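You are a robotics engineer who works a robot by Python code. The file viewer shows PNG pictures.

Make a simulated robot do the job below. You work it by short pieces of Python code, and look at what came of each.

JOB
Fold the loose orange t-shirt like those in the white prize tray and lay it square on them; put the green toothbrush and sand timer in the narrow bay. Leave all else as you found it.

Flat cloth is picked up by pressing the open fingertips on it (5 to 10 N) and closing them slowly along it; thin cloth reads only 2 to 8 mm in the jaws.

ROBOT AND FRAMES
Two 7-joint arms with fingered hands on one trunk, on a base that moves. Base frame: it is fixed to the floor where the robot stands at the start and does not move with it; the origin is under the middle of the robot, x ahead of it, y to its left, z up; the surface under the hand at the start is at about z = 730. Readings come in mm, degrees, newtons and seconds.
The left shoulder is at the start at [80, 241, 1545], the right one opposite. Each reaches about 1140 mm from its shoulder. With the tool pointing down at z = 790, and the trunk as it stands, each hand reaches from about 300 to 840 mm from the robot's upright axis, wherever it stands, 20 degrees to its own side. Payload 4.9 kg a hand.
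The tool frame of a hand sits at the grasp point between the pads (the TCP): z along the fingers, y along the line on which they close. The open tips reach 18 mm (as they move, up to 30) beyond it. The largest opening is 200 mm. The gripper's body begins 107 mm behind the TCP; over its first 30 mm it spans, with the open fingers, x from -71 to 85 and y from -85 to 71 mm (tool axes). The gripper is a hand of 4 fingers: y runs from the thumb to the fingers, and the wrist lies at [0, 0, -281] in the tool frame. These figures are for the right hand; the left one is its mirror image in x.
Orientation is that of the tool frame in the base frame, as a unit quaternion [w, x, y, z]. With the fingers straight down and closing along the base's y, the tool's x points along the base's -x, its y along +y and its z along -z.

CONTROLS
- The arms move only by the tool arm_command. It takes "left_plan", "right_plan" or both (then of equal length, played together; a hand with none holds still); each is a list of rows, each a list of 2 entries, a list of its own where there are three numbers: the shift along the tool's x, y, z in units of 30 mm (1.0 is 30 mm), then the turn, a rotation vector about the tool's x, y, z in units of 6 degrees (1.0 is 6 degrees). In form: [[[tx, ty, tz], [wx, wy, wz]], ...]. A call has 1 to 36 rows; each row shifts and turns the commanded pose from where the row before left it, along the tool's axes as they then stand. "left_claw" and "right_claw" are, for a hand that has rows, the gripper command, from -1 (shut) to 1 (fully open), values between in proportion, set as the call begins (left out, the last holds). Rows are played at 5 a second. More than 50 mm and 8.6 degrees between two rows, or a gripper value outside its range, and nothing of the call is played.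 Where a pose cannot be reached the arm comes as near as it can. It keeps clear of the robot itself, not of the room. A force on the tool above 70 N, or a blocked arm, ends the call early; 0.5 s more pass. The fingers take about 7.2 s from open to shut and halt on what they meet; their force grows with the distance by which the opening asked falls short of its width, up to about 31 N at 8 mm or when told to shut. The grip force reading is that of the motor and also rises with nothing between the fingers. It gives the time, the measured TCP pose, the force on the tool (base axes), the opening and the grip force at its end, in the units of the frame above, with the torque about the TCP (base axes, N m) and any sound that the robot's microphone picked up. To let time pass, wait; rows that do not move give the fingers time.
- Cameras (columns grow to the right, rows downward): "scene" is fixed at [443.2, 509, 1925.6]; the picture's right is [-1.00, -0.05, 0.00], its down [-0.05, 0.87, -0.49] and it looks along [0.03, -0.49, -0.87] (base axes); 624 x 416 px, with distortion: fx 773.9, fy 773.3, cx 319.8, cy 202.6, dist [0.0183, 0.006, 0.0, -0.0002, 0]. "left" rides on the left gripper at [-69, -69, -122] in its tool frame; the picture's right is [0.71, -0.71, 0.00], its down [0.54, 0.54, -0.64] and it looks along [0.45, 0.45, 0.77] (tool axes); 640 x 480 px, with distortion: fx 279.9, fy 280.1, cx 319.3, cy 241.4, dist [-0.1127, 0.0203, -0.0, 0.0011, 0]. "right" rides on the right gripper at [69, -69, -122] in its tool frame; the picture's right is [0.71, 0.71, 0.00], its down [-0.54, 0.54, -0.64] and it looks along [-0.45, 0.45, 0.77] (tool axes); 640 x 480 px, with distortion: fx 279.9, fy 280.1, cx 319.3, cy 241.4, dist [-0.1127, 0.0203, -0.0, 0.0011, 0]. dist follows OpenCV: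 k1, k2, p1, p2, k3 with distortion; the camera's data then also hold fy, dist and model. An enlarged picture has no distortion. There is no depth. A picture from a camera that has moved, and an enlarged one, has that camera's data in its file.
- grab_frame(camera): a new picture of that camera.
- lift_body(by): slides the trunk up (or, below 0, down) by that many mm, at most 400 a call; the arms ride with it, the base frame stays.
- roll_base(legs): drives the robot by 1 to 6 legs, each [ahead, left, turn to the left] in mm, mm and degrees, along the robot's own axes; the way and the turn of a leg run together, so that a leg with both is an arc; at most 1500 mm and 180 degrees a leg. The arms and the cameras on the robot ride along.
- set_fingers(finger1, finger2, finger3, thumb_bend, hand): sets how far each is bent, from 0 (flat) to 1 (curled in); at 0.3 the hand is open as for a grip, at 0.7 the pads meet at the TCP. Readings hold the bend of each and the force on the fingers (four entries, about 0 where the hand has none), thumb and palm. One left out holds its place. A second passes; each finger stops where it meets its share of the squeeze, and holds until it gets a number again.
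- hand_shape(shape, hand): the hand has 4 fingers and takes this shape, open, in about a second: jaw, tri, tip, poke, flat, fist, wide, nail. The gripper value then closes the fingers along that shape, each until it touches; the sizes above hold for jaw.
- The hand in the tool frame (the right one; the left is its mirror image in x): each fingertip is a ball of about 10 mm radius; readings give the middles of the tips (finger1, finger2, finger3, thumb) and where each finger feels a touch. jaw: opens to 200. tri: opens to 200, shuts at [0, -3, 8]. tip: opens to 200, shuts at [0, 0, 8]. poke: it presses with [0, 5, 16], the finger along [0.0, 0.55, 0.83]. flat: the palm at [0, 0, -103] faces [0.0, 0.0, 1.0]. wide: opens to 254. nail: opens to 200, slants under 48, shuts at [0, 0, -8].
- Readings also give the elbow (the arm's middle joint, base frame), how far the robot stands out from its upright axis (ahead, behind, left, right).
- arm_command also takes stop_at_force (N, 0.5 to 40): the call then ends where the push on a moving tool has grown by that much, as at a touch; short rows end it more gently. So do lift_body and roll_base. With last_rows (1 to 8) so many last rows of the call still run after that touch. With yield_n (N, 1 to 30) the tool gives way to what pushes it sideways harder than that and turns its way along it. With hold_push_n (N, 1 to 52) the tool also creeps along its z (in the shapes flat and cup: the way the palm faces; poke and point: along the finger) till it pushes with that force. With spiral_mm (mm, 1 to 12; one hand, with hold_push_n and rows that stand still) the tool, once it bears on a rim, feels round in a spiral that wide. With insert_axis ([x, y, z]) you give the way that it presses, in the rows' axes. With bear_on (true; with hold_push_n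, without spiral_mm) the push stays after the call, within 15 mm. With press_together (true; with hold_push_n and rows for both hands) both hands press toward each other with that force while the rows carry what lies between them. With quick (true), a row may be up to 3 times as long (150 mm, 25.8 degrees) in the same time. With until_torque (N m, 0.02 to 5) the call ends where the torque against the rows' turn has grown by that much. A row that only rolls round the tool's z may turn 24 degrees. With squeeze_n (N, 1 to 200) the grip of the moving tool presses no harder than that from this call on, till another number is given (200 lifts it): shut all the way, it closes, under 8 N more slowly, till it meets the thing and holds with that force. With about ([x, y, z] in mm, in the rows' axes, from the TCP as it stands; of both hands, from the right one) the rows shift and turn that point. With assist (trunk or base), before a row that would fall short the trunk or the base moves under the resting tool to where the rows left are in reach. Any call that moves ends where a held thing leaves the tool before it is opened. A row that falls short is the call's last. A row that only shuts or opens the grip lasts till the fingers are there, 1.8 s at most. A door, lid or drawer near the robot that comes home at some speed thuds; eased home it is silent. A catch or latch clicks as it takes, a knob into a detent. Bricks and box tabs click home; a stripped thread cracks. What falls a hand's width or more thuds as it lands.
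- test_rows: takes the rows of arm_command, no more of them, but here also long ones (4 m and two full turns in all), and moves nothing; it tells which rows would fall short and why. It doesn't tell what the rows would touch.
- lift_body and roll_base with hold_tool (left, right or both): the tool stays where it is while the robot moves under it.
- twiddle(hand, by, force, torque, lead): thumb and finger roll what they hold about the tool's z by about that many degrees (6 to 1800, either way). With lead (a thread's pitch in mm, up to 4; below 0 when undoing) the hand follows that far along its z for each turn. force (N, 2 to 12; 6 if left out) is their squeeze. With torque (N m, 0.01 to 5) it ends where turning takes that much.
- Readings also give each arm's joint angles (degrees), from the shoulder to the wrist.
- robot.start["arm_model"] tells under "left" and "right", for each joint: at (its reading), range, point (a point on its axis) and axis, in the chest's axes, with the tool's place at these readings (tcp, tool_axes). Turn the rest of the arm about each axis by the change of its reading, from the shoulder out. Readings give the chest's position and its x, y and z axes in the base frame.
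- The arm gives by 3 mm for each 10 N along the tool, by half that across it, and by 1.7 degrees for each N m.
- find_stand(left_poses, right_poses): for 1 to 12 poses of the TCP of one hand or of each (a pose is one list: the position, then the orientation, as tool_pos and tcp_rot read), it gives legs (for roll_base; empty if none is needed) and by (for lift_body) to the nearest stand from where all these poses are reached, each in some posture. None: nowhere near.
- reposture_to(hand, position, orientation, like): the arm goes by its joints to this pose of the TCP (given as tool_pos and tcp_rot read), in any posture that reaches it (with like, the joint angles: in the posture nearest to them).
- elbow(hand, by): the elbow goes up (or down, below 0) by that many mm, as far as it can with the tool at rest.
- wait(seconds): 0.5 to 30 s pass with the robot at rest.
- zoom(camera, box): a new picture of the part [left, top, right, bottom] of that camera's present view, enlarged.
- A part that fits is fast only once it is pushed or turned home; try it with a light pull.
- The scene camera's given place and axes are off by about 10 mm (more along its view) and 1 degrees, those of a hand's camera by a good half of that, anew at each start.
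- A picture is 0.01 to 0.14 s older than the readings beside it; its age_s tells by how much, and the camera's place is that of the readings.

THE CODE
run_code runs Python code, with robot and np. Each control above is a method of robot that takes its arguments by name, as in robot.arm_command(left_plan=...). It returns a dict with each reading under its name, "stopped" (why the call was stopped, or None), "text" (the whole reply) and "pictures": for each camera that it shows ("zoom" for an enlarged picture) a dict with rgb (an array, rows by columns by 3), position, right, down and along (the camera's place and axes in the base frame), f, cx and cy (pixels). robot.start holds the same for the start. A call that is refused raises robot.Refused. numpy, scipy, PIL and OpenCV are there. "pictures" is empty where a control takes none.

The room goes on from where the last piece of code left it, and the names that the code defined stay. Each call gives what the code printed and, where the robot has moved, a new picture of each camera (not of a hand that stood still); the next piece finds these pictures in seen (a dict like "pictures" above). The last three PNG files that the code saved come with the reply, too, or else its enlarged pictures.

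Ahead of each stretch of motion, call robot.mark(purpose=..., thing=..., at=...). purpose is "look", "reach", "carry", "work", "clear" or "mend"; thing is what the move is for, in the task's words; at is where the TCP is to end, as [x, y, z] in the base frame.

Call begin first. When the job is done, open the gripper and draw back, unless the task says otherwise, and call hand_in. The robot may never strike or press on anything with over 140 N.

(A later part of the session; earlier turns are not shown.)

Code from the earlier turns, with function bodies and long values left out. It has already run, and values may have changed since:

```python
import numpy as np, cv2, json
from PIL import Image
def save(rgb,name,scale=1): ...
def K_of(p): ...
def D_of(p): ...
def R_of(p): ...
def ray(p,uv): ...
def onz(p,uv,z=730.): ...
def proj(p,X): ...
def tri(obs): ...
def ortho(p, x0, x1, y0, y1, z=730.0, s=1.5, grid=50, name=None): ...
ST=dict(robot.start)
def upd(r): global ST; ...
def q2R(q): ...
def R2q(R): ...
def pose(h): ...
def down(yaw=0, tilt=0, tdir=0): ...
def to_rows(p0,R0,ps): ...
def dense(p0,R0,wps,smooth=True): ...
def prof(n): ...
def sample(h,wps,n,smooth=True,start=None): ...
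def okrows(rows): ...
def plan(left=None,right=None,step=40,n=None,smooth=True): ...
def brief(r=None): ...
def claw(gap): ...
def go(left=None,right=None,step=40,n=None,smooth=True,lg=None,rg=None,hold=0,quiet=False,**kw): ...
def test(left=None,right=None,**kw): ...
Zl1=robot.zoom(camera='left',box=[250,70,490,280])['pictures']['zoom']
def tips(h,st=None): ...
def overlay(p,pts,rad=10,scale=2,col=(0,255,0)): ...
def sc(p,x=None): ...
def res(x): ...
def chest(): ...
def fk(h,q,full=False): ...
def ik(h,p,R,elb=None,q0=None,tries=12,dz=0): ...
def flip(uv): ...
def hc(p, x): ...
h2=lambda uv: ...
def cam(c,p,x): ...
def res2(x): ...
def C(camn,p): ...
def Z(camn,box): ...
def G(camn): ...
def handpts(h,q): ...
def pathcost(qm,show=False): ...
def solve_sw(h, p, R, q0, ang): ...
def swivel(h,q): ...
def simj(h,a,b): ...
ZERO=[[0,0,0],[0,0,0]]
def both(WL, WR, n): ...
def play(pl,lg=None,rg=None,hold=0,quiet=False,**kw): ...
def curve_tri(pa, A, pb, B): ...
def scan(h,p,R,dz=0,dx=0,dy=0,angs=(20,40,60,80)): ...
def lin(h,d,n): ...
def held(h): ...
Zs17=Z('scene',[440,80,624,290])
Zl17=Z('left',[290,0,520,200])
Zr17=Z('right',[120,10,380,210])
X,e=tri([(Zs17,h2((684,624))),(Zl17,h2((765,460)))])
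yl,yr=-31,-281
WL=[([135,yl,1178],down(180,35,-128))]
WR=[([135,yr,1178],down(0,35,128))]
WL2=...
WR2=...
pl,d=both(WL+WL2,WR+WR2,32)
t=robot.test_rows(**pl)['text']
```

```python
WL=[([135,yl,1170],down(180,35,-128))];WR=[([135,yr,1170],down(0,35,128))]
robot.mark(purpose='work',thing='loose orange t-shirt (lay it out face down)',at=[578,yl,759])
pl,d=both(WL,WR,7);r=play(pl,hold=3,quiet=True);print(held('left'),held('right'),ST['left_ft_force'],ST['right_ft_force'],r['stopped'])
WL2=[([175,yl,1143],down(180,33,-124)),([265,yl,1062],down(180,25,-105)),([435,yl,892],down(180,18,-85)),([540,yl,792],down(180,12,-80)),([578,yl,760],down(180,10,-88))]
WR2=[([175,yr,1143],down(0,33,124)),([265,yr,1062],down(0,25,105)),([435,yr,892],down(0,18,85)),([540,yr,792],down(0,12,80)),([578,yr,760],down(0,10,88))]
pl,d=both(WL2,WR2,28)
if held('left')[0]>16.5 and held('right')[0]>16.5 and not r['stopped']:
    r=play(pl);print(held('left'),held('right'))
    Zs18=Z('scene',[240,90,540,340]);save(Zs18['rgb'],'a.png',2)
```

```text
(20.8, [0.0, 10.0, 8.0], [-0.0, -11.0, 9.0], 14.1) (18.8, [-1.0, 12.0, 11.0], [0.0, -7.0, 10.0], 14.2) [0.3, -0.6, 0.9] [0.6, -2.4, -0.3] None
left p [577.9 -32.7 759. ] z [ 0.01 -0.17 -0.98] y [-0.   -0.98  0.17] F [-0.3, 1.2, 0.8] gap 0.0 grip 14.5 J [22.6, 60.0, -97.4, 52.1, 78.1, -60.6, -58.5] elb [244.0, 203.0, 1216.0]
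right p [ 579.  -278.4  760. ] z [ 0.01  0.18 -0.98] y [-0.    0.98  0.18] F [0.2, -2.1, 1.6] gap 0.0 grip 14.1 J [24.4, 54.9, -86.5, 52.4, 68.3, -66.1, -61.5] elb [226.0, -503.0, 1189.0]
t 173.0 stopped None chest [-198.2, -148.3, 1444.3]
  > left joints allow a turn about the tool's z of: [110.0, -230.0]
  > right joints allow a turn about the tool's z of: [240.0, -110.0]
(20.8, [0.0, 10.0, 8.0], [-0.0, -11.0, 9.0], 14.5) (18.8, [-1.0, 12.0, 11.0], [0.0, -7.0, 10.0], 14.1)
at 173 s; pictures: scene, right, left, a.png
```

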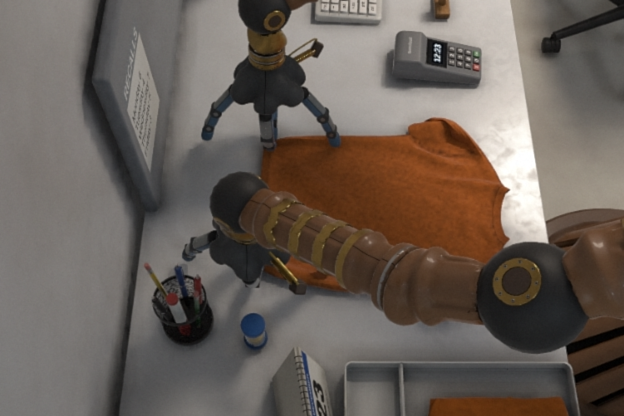

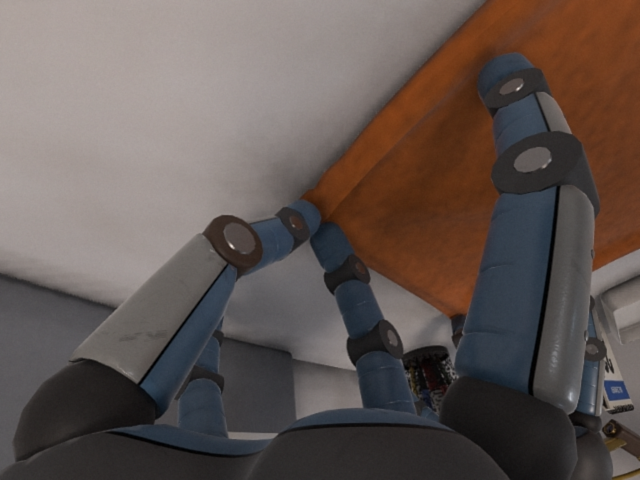

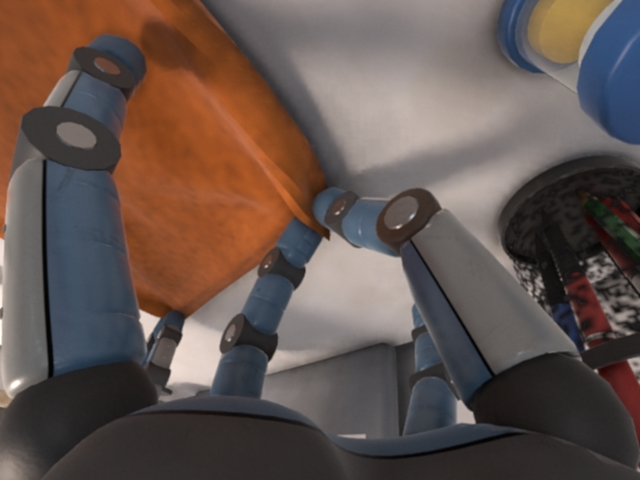

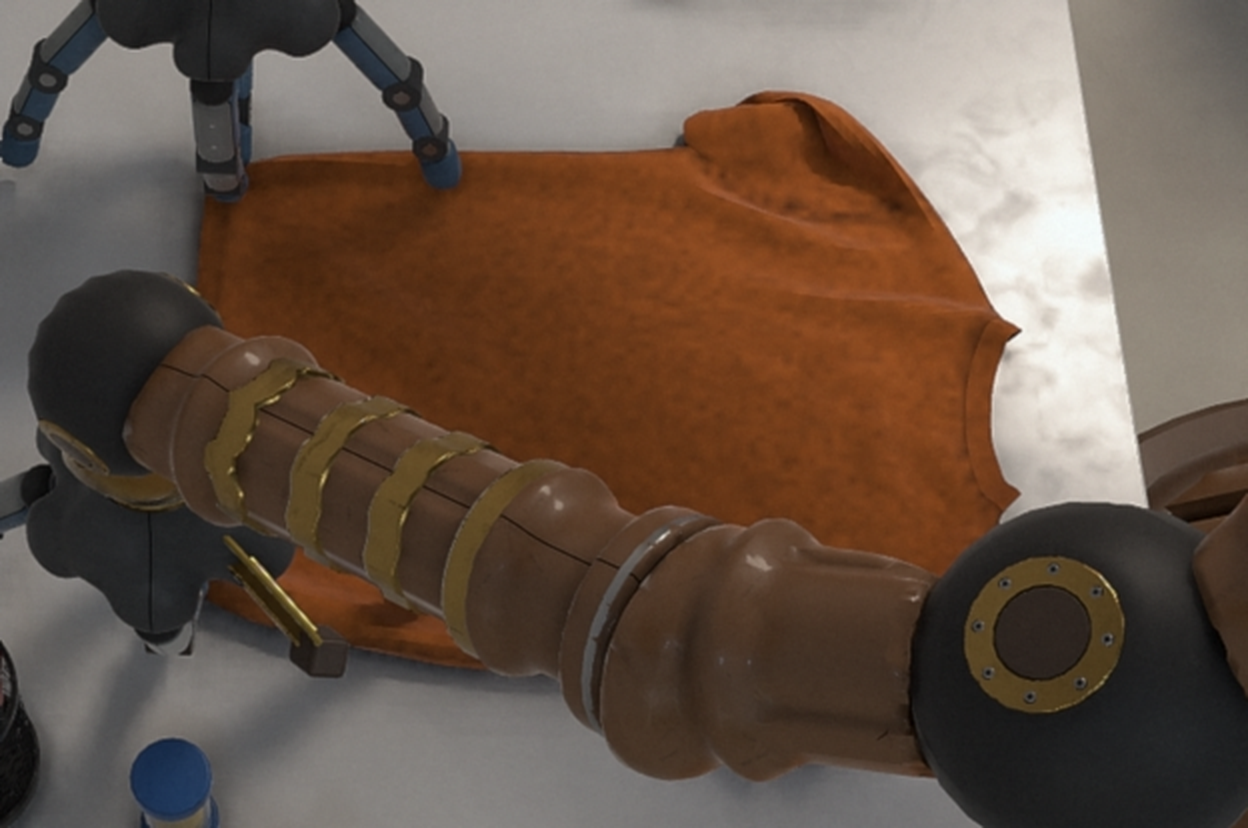

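```python
ortho(Zs18,110,640,-420,110,z=735,s=2.2,name='b.png')
Zs18b=Z('scene',[395,105,520,200]);save(Zs18b['rgb'],'c.png',2)
a=Z('left',[200,110,440,290])['rgb'][::-1,::-1];b=Z('right',[200,110,440,290])['rgb'][::-1,::-1]
save(np.hstack([a,b]),'a.png',1)
```

```text
at 173 s; pictures: b.png, c.png, a.png
```

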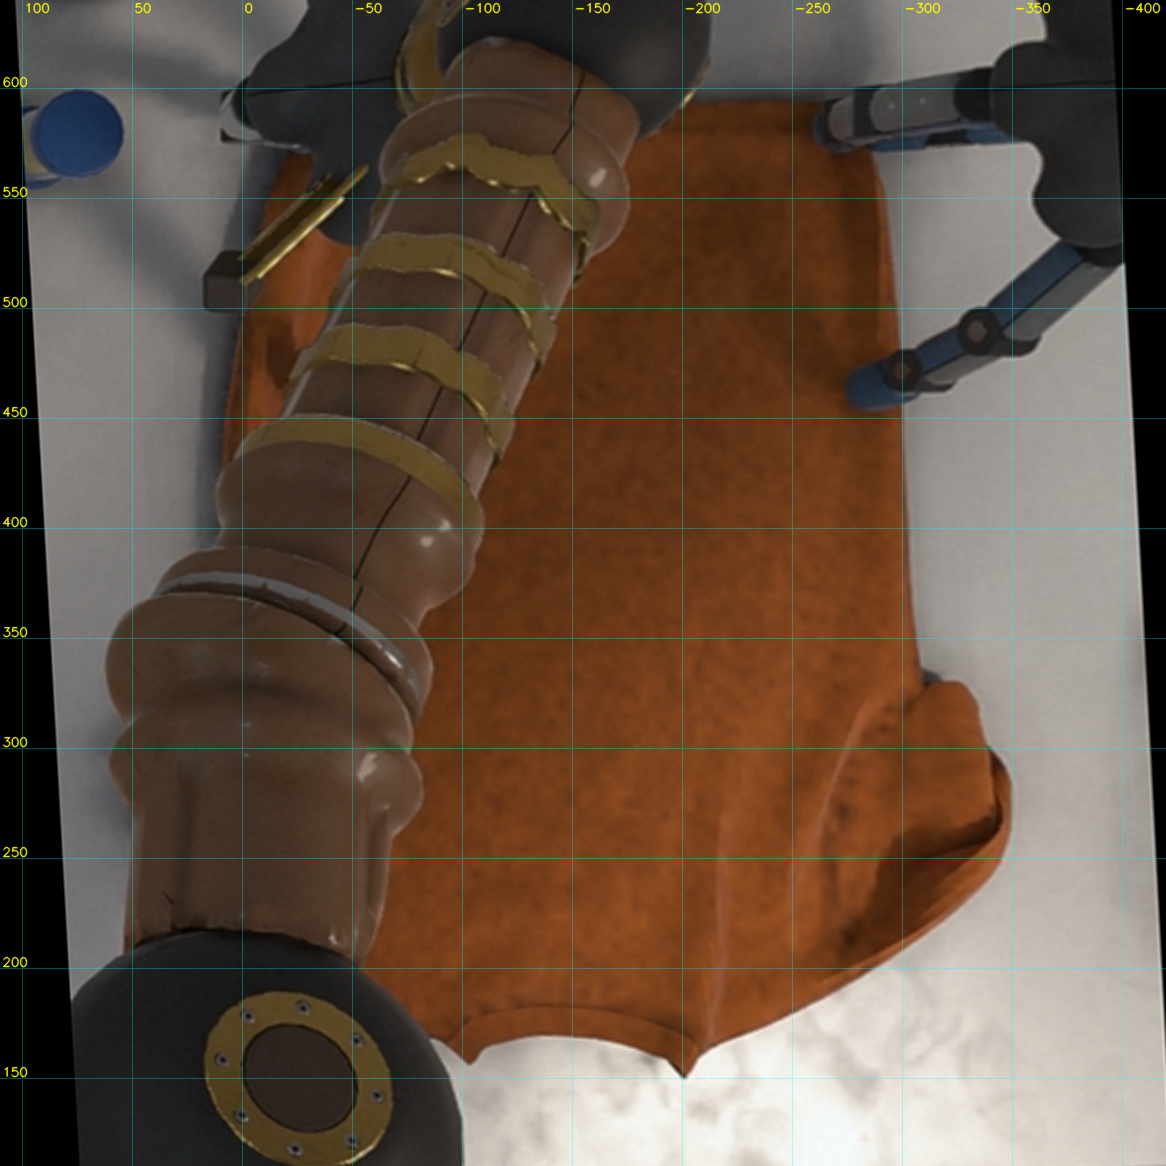

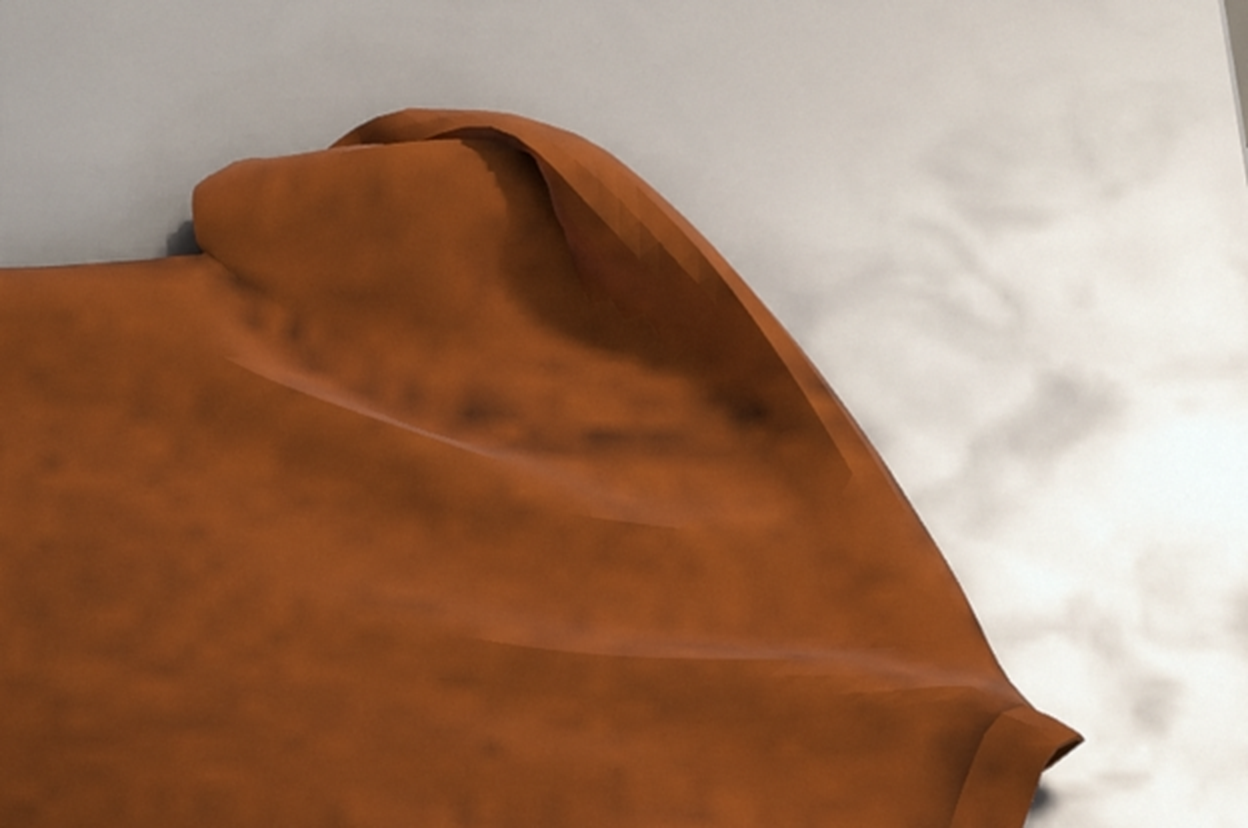

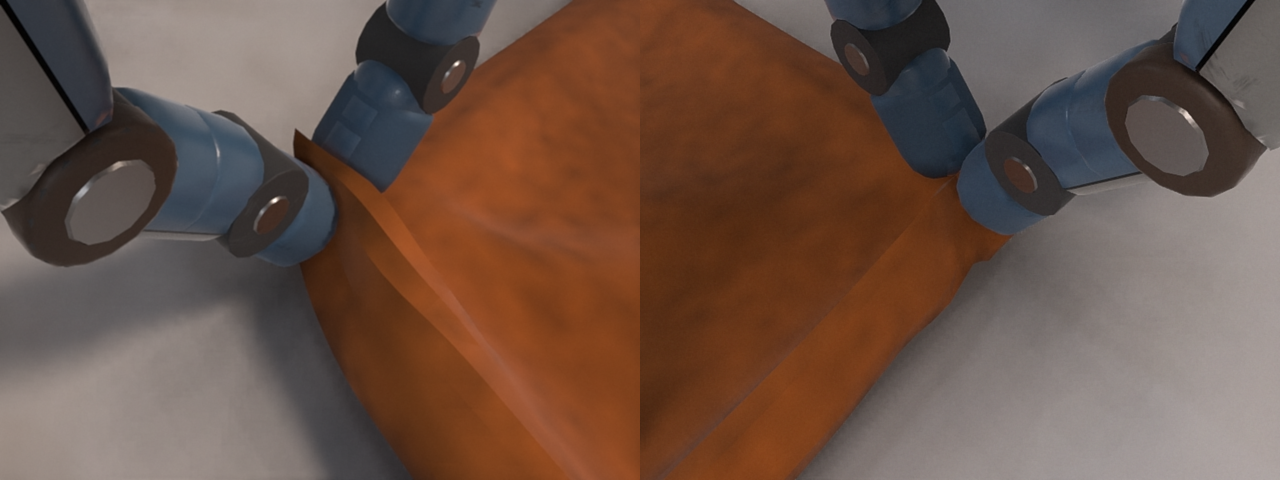

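```python
robot.mark(purpose='clear',thing='loose orange t-shirt (left hem corner)',at=[578,-14,790])
r=go(left=[([578,-31,752.5],down(180))],n=3,quiet=True)
r=upd(robot.arm_command(left_plan=lin('left',[0,18,0],6)+[ZERO],left_claw=claw(36)));print(ST['left_ft_force'],ST['left_finger_gap'])
W=[([570,-14,805],down(180)),([400,-110,860],down(175,10,-90)),([275,-300,835],down(165,10,-105))]
test(left=W)
robot.mark(purpose='reach',thing='loose orange t-shirt (right sleeve)',at=[275,-300,835])
r=go(left=W,step=36)
Zs19=Z('scene',[240,90,540,340]);save(Zs19['rgb'],'a.png',2)
ortho(Zs19,110,640,-420,110,z=735,s=2.2,name='b.png')
Zl19=Z('left',[190,70,430,250]);save(Zl19['rgb'][::-1,::-1],'c.png',2)
```

```text
[1.0, 0.8, -0.5] 36.2
15 rows: every row is in reach
left fingertips at the last pose, as now bent (base frame): [[135.0, -261.0, 850.0], [268.0, -328.0, 834.0], [417.0, -336.0, 849.0], [282.0, -275.0, 824.0]]
left p [ 275.2 -300.3  837.2] z [-0.05 -0.17 -0.98] y [-0.25 -0.95  0.18] F [-0.8, 1.5, 0.8] gap 36.2 grip 0.0 J [14.7, 59.3, -105.9, 97.7, 59.8, -70.9, -15.5] elb [250.0, 151.0, 1207.0]
right p [ 579.  -279.   759.8] z [ 0.01  0.18 -0.98] y [-0.    0.98  0.18] F [0.7, -0.4, -0.2] gap 0.0 grip 14.2 J [24.2, 54.9, -86.5, 52.2, 68.3, -66.0, -61.6] elb [226.0, -502.0, 1190.0]
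t 180.1 stopped None chest [-198.9, -149.4, 1444.6]
  > left joints allow a turn about the tool's z of: [170.0, -220.0]
at 180 s; pictures: scene, left, a.png, b.png, c.png
```

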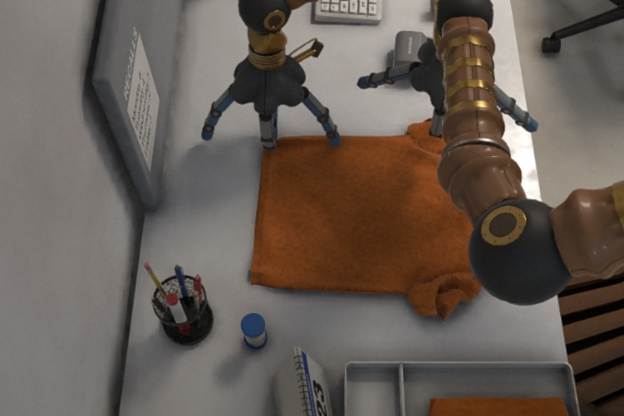

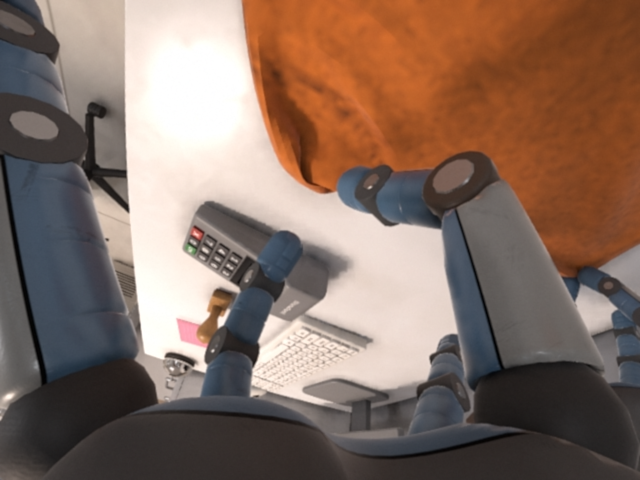

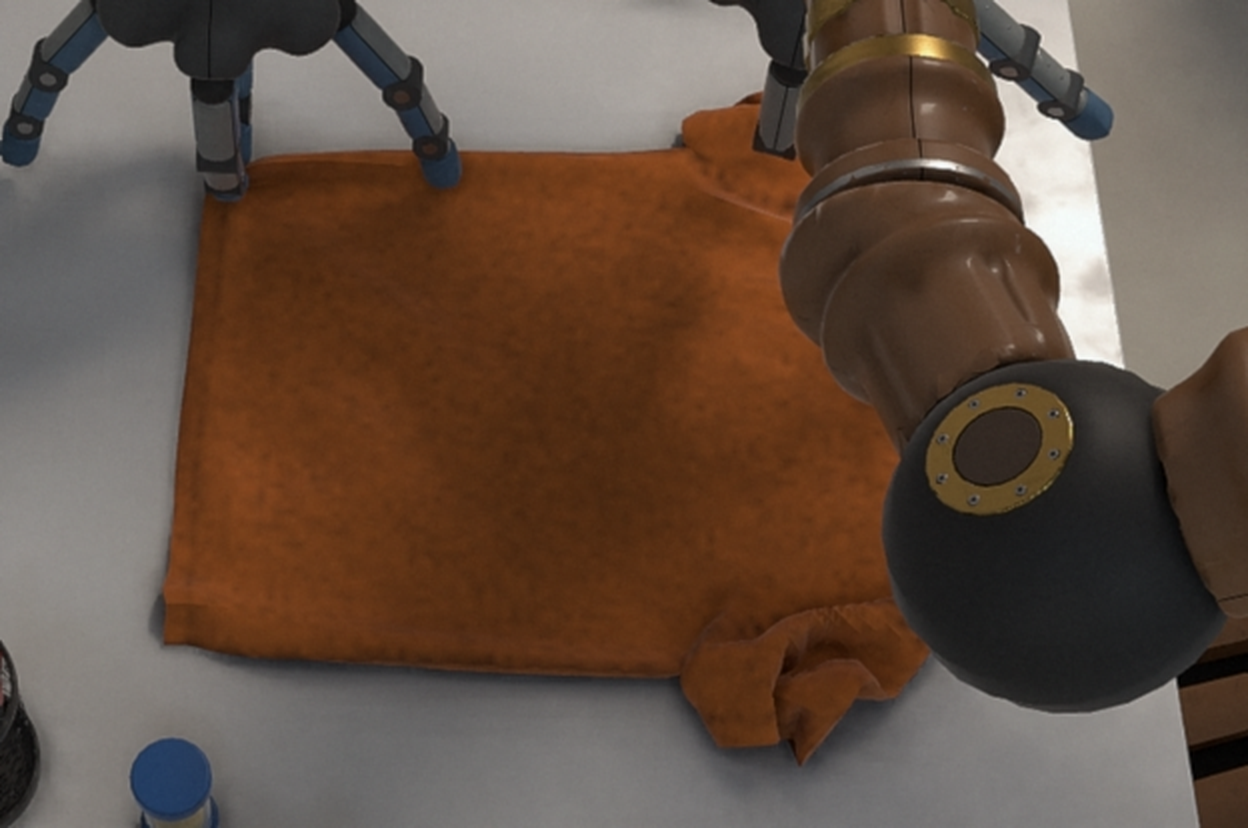

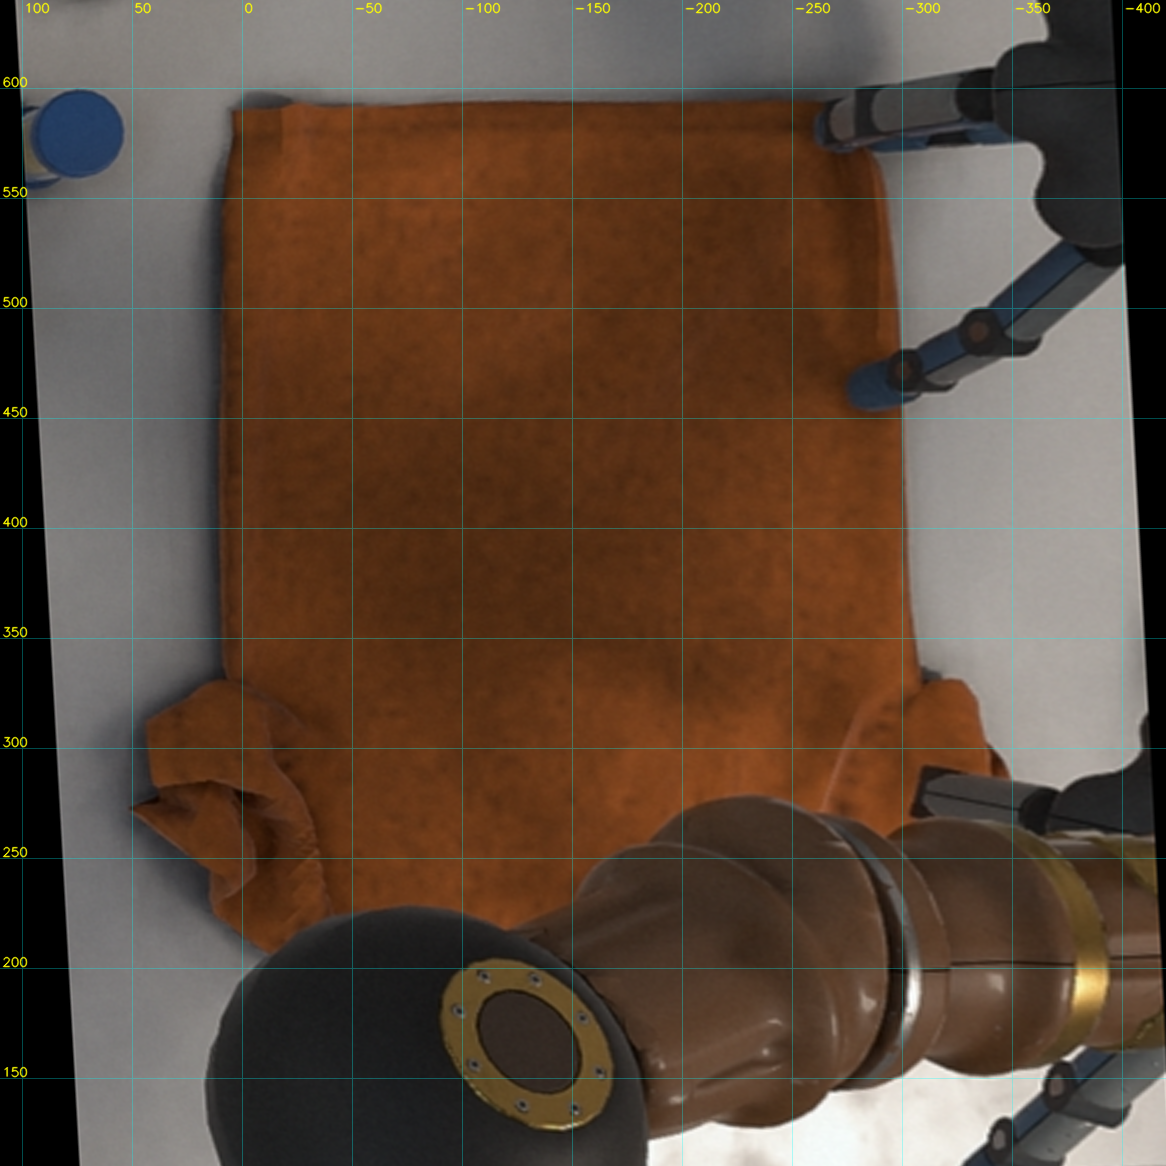

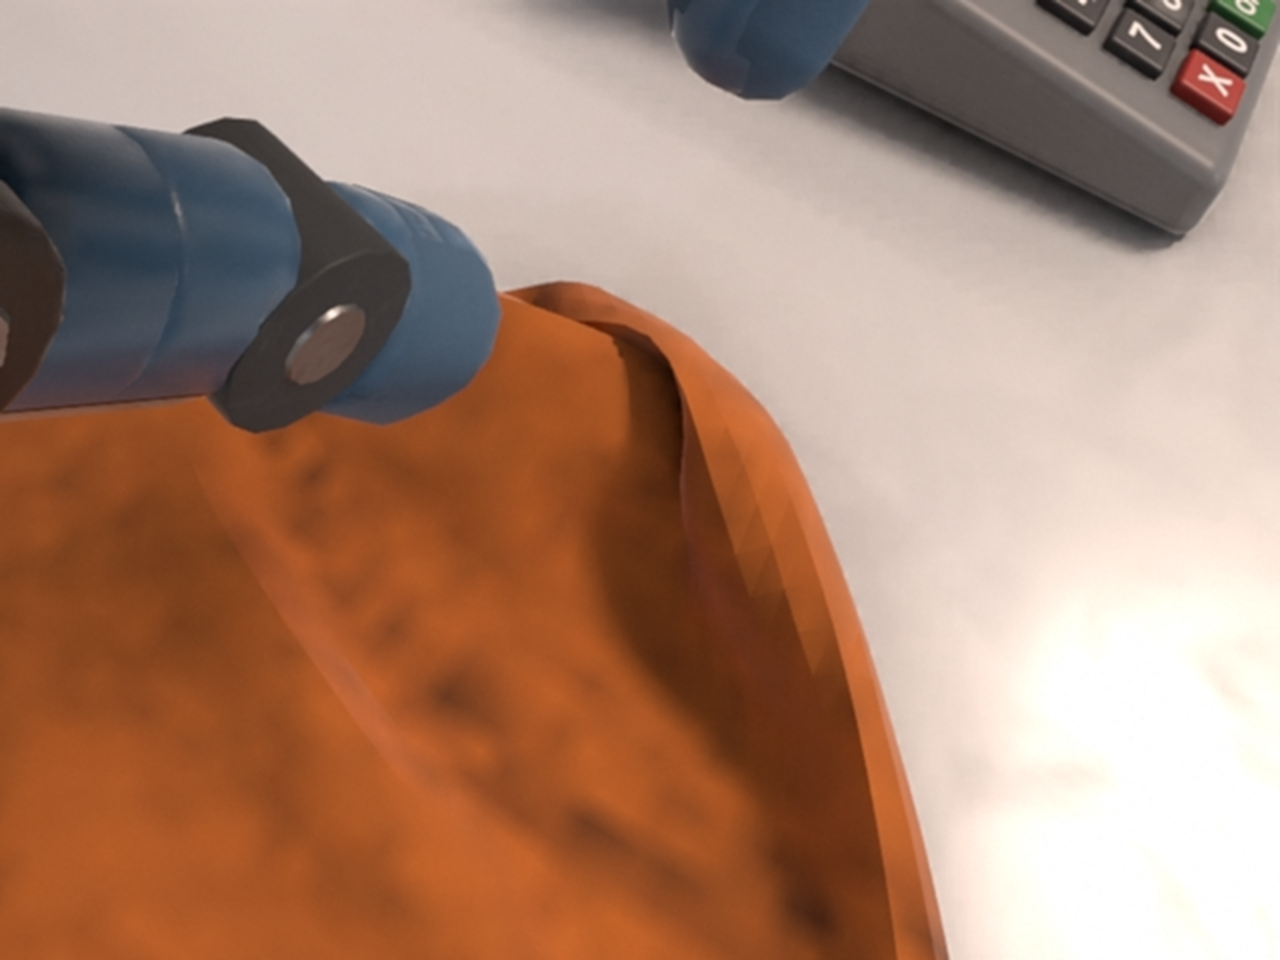

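```python
for n,o in [('j',[(Zs18b,h2((532,153))),(Zl19,flip((668,358)))]),('a',[(Zs18b,h2((410,109))),(Zl19,flip((565,281)))]),('b',[(Zs18b,h2((640,255))),(Zl19,flip((748,582)))]),('c',[(Zs18b,h2((700,283))),(Zl19,flip((815,672)))]),('spot',[(Zs18b,h2((753,412))),(Zl19,flip((810,912)))])]:
    X,e=tri(o);print(n,X.round(),np.round(e,1))
a=ortho(Zl19,170,340,-380,-240,z=752,s=4.5,grid=10);b=ortho(Zs18b,170,340,-380,-240,z=752,s=4.5,grid=10)
Image.fromarray(np.hstack([a,b])).save('a.png')
print(onz(Zl19,[flip((1175,236)),flip((830,65))],731).round())
```

```text
j [ 265. -311.  781.] [3.5 3.5]
a [ 288. -328.  766.] [0.8 0.8]
b [ 241. -303.  757.] [2.8 2.8]
c [ 227. -303.  744.] [2.3 2.3]
spot [ 214. -282.  727.] [1.7 1.7]
[[ 196. -438.  731.]
 [ 277. -442.  731.]]
at 180 s; pictures: a.png
```

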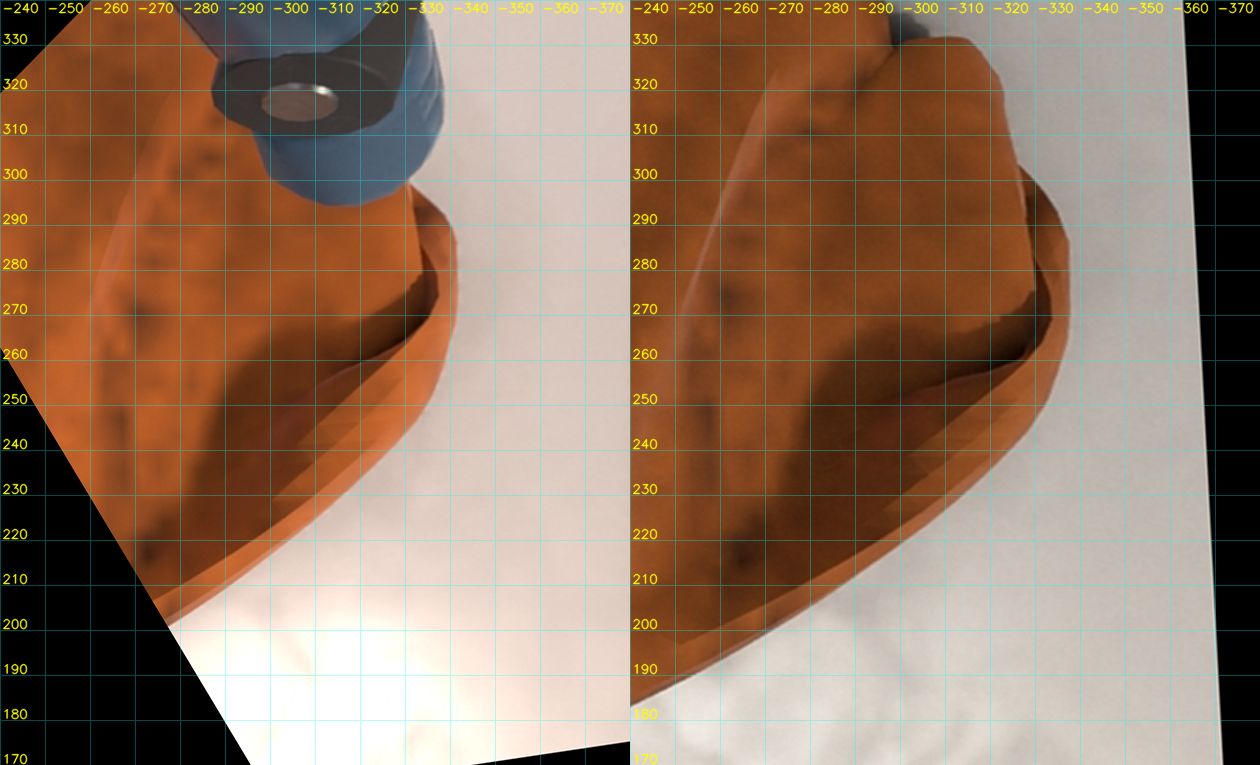

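```python
Rs=down(152)
robot.mark(purpose='reach',thing='loose orange t-shirt (right sleeve)',at=[258,-325,757])
r=go(left=[([262,-322,795],Rs),([258,-325,757],Rs)],step=22,quiet=True)
save(Z('left',[200,130,440,310])['rgb'][::-1,::-1],'a.png',1.5)
r=upd(robot.arm_command(left_plan=[ZERO]*8,left_claw=-1,squeeze_n=14));brief(r);print(held('left'))
save(Z('left',[200,130,440,310])['rgb'][::-1,::-1],'b.png',1.5)
```

```text
left p [ 258.3 -325.9  756.7] z [ 0.01  0.   -1.  ] y [-0.47 -0.88 -0.  ] F [1.5, 1.5, 1.2] gap 0.0 grip 14.1 J [0.9, 57.9, -109.0, 84.3, 57.3, -70.9, -23.3] elb [246.0, 60.0, 1196.0]
right p [ 578.9 -279.2  759.7] z [ 0.01  0.18 -0.98] y [-0.    0.98  0.18] F [0.7, -0.3, -0.3] gap 0.0 grip 13.6 J [24.2, 54.9, -86.4, 52.1, 68.4, -66.0, -61.6] elb [226.0, -502.0, 1190.0]
t 186.2 stopped None chest [-199.0, -150.0, 1444.8]
  > left joints allow a turn about the tool's z of: [160.0, -230.0]
(19.1, [0.0, 8.0, 12.0], [0.0, -11.0, 11.0], 14.1)
at 186 s; pictures: scene, left, a.png, b.png
```

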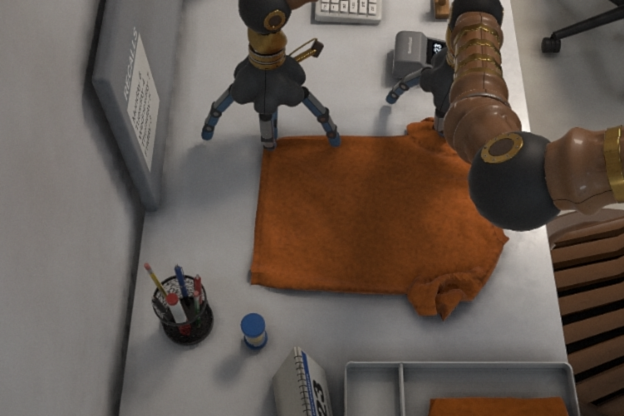

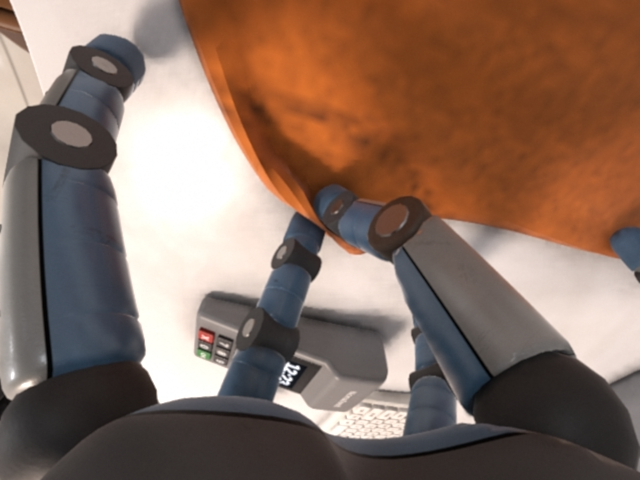

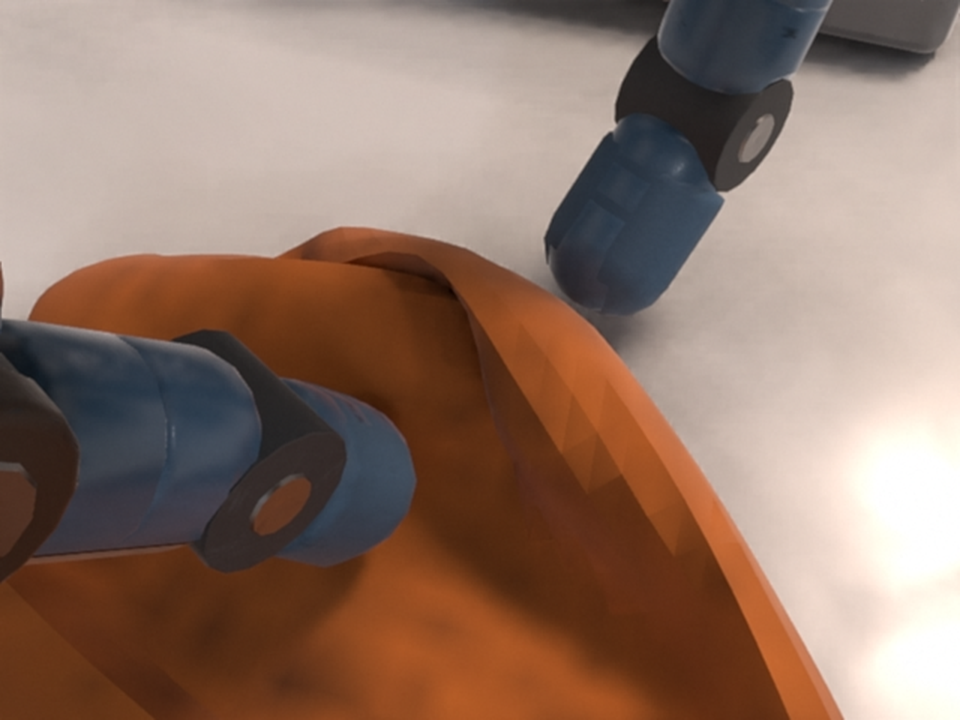

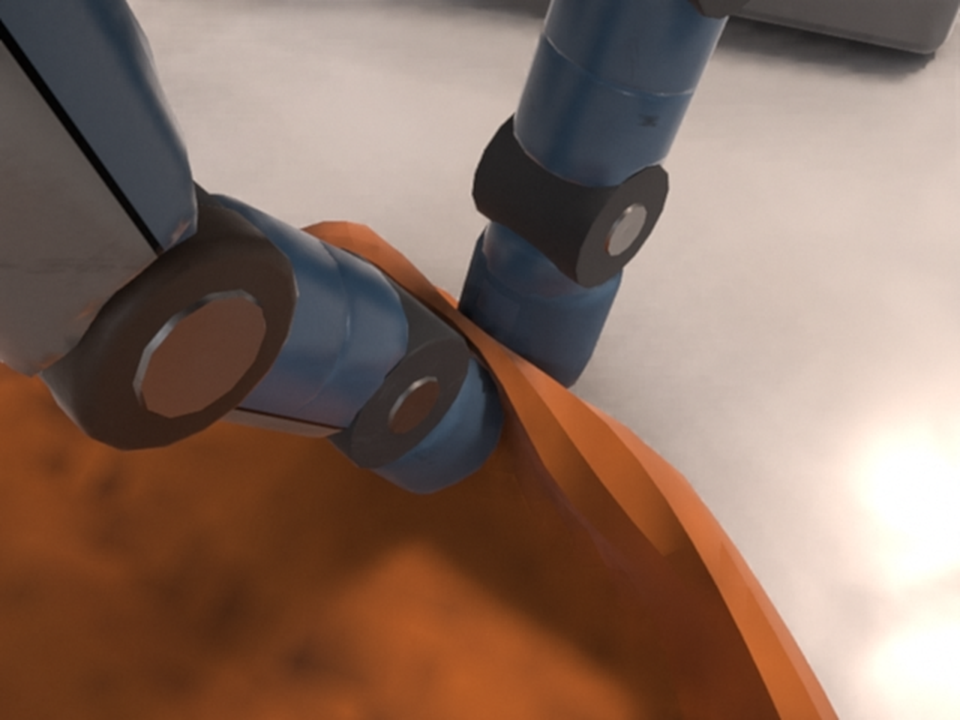

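```python
robot.mark(purpose='work',thing='loose orange t-shirt (draw the right sleeve out)',at=[243,-335,795])
r=go(left=[([247,-336,772],down(155,5,-100)),([243,-335,797],down(160,10,-100))],step=12);print(held('left'))
save(Z('left',[200,110,480,320])['rgb'][::-1,::-1],'a.png',2)
save(Z('scene',[380,90,520,200])['rgb'],'b.png',2)
```

```text
left p [ 243.6 -334.   796.7] z [-0.04 -0.17 -0.98] y [-0.34 -0.92  0.17] F [-0.2, 1.1, 0.4] gap 0.0 grip 14.6 J [9.4, 56.7, -107.8, 93.9, 55.9, -67.5, -16.7] elb [242.0, 114.0, 1189.0]
right p [ 578.8 -279.2  759.7] z [ 0.01  0.18 -0.98] y [-0.    0.98  0.18] F [0.2, -0.4, -0.2] gap 0.0 grip 13.8 J [24.2, 54.9, -86.4, 52.1, 68.4, -66.0, -61.6] elb [226.0, -502.0, 1190.0]
t 188.3 stopped None chest [-199.0, -149.7, 1444.7]
  > left joints allow a turn about the tool's z of: [180.0, -220.0]
(19.1, [0.0, 8.0, 12.0], [0.0, -11.0, 11.0], 14.6)
at 189 s; pictures: scene, left, a.png, b.png
```

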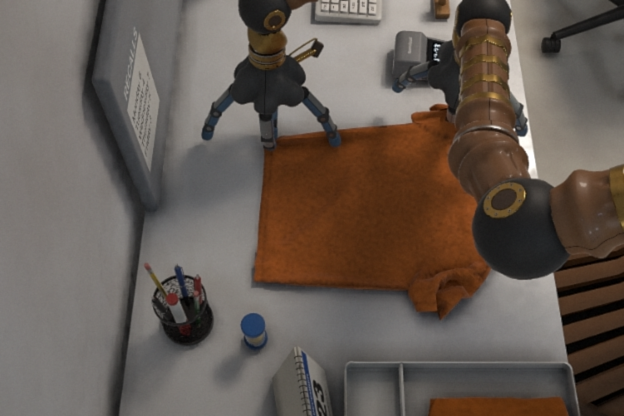

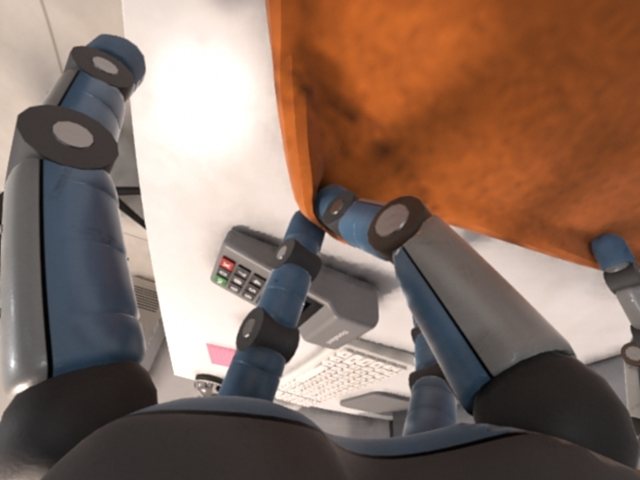

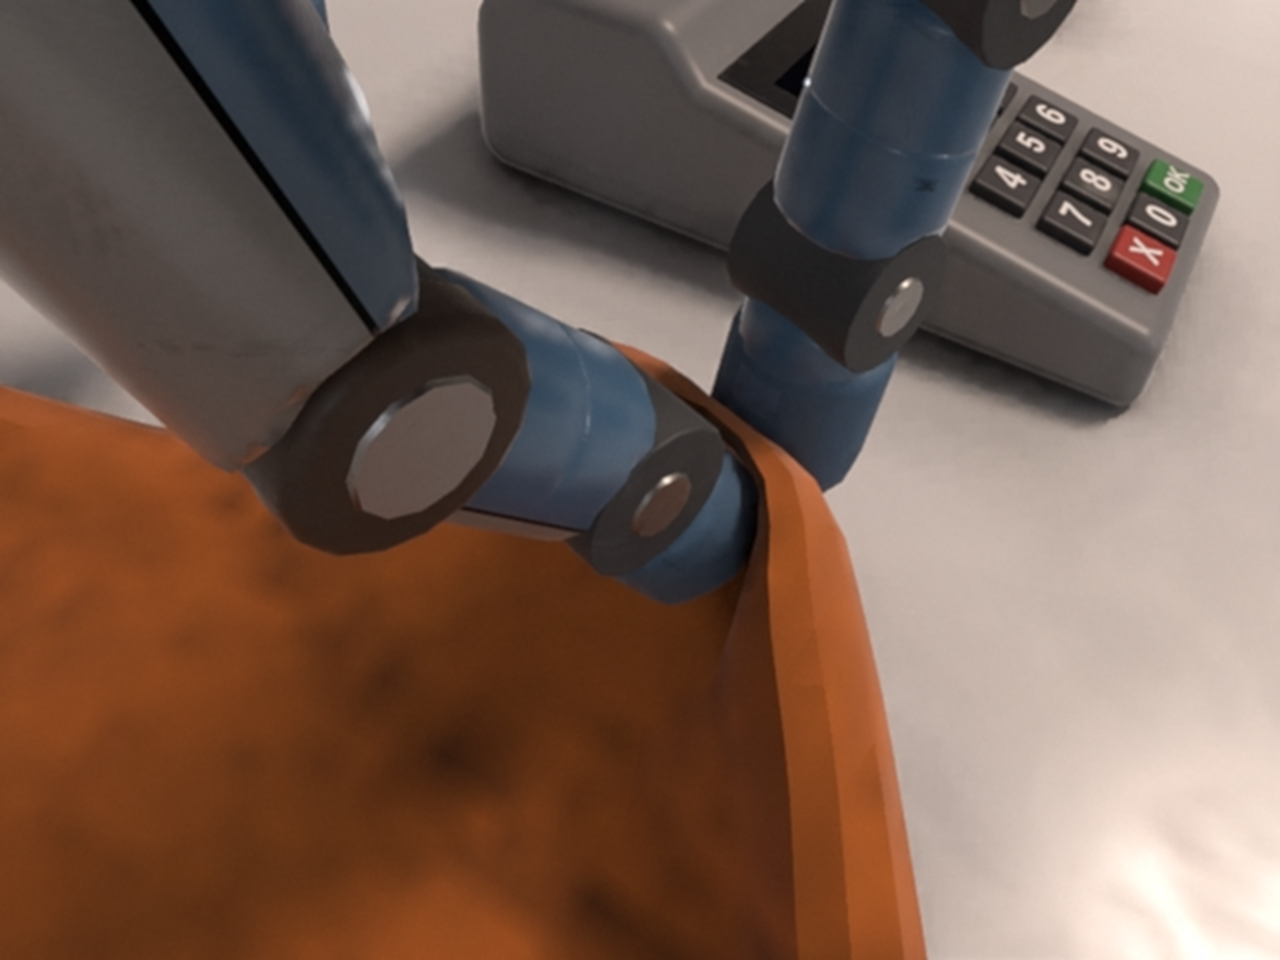

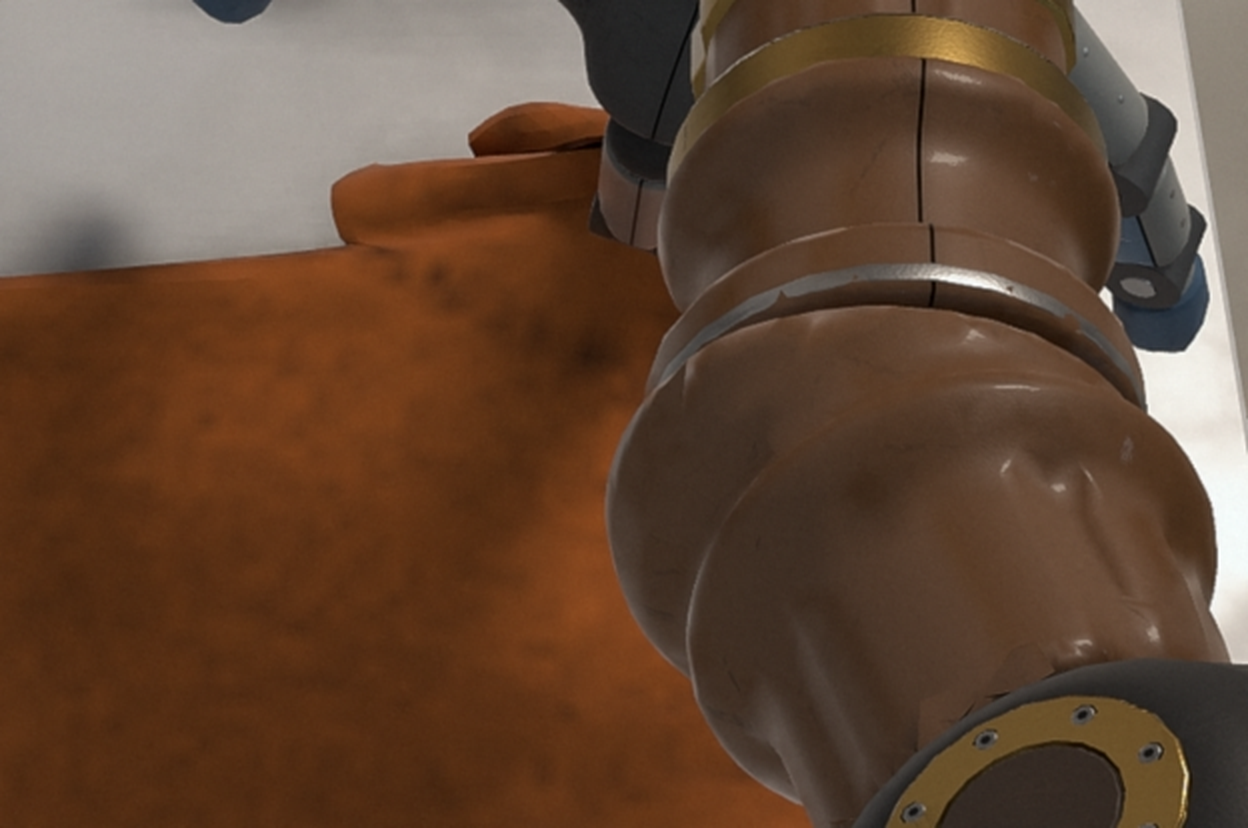

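```python
Zs20=Z('scene',[240,90,540,340])
ortho(Zs20,110,640,-420,110,z=735,s=2.2,name='b.png')
# the model, measured on its own top
Zm=C('left',Zl1)
ortho(Zm,80,340,150,390,z=775,s=4,grid=10,name='a.png')
```

```text
at 189 s; pictures: b.png, a.png
```

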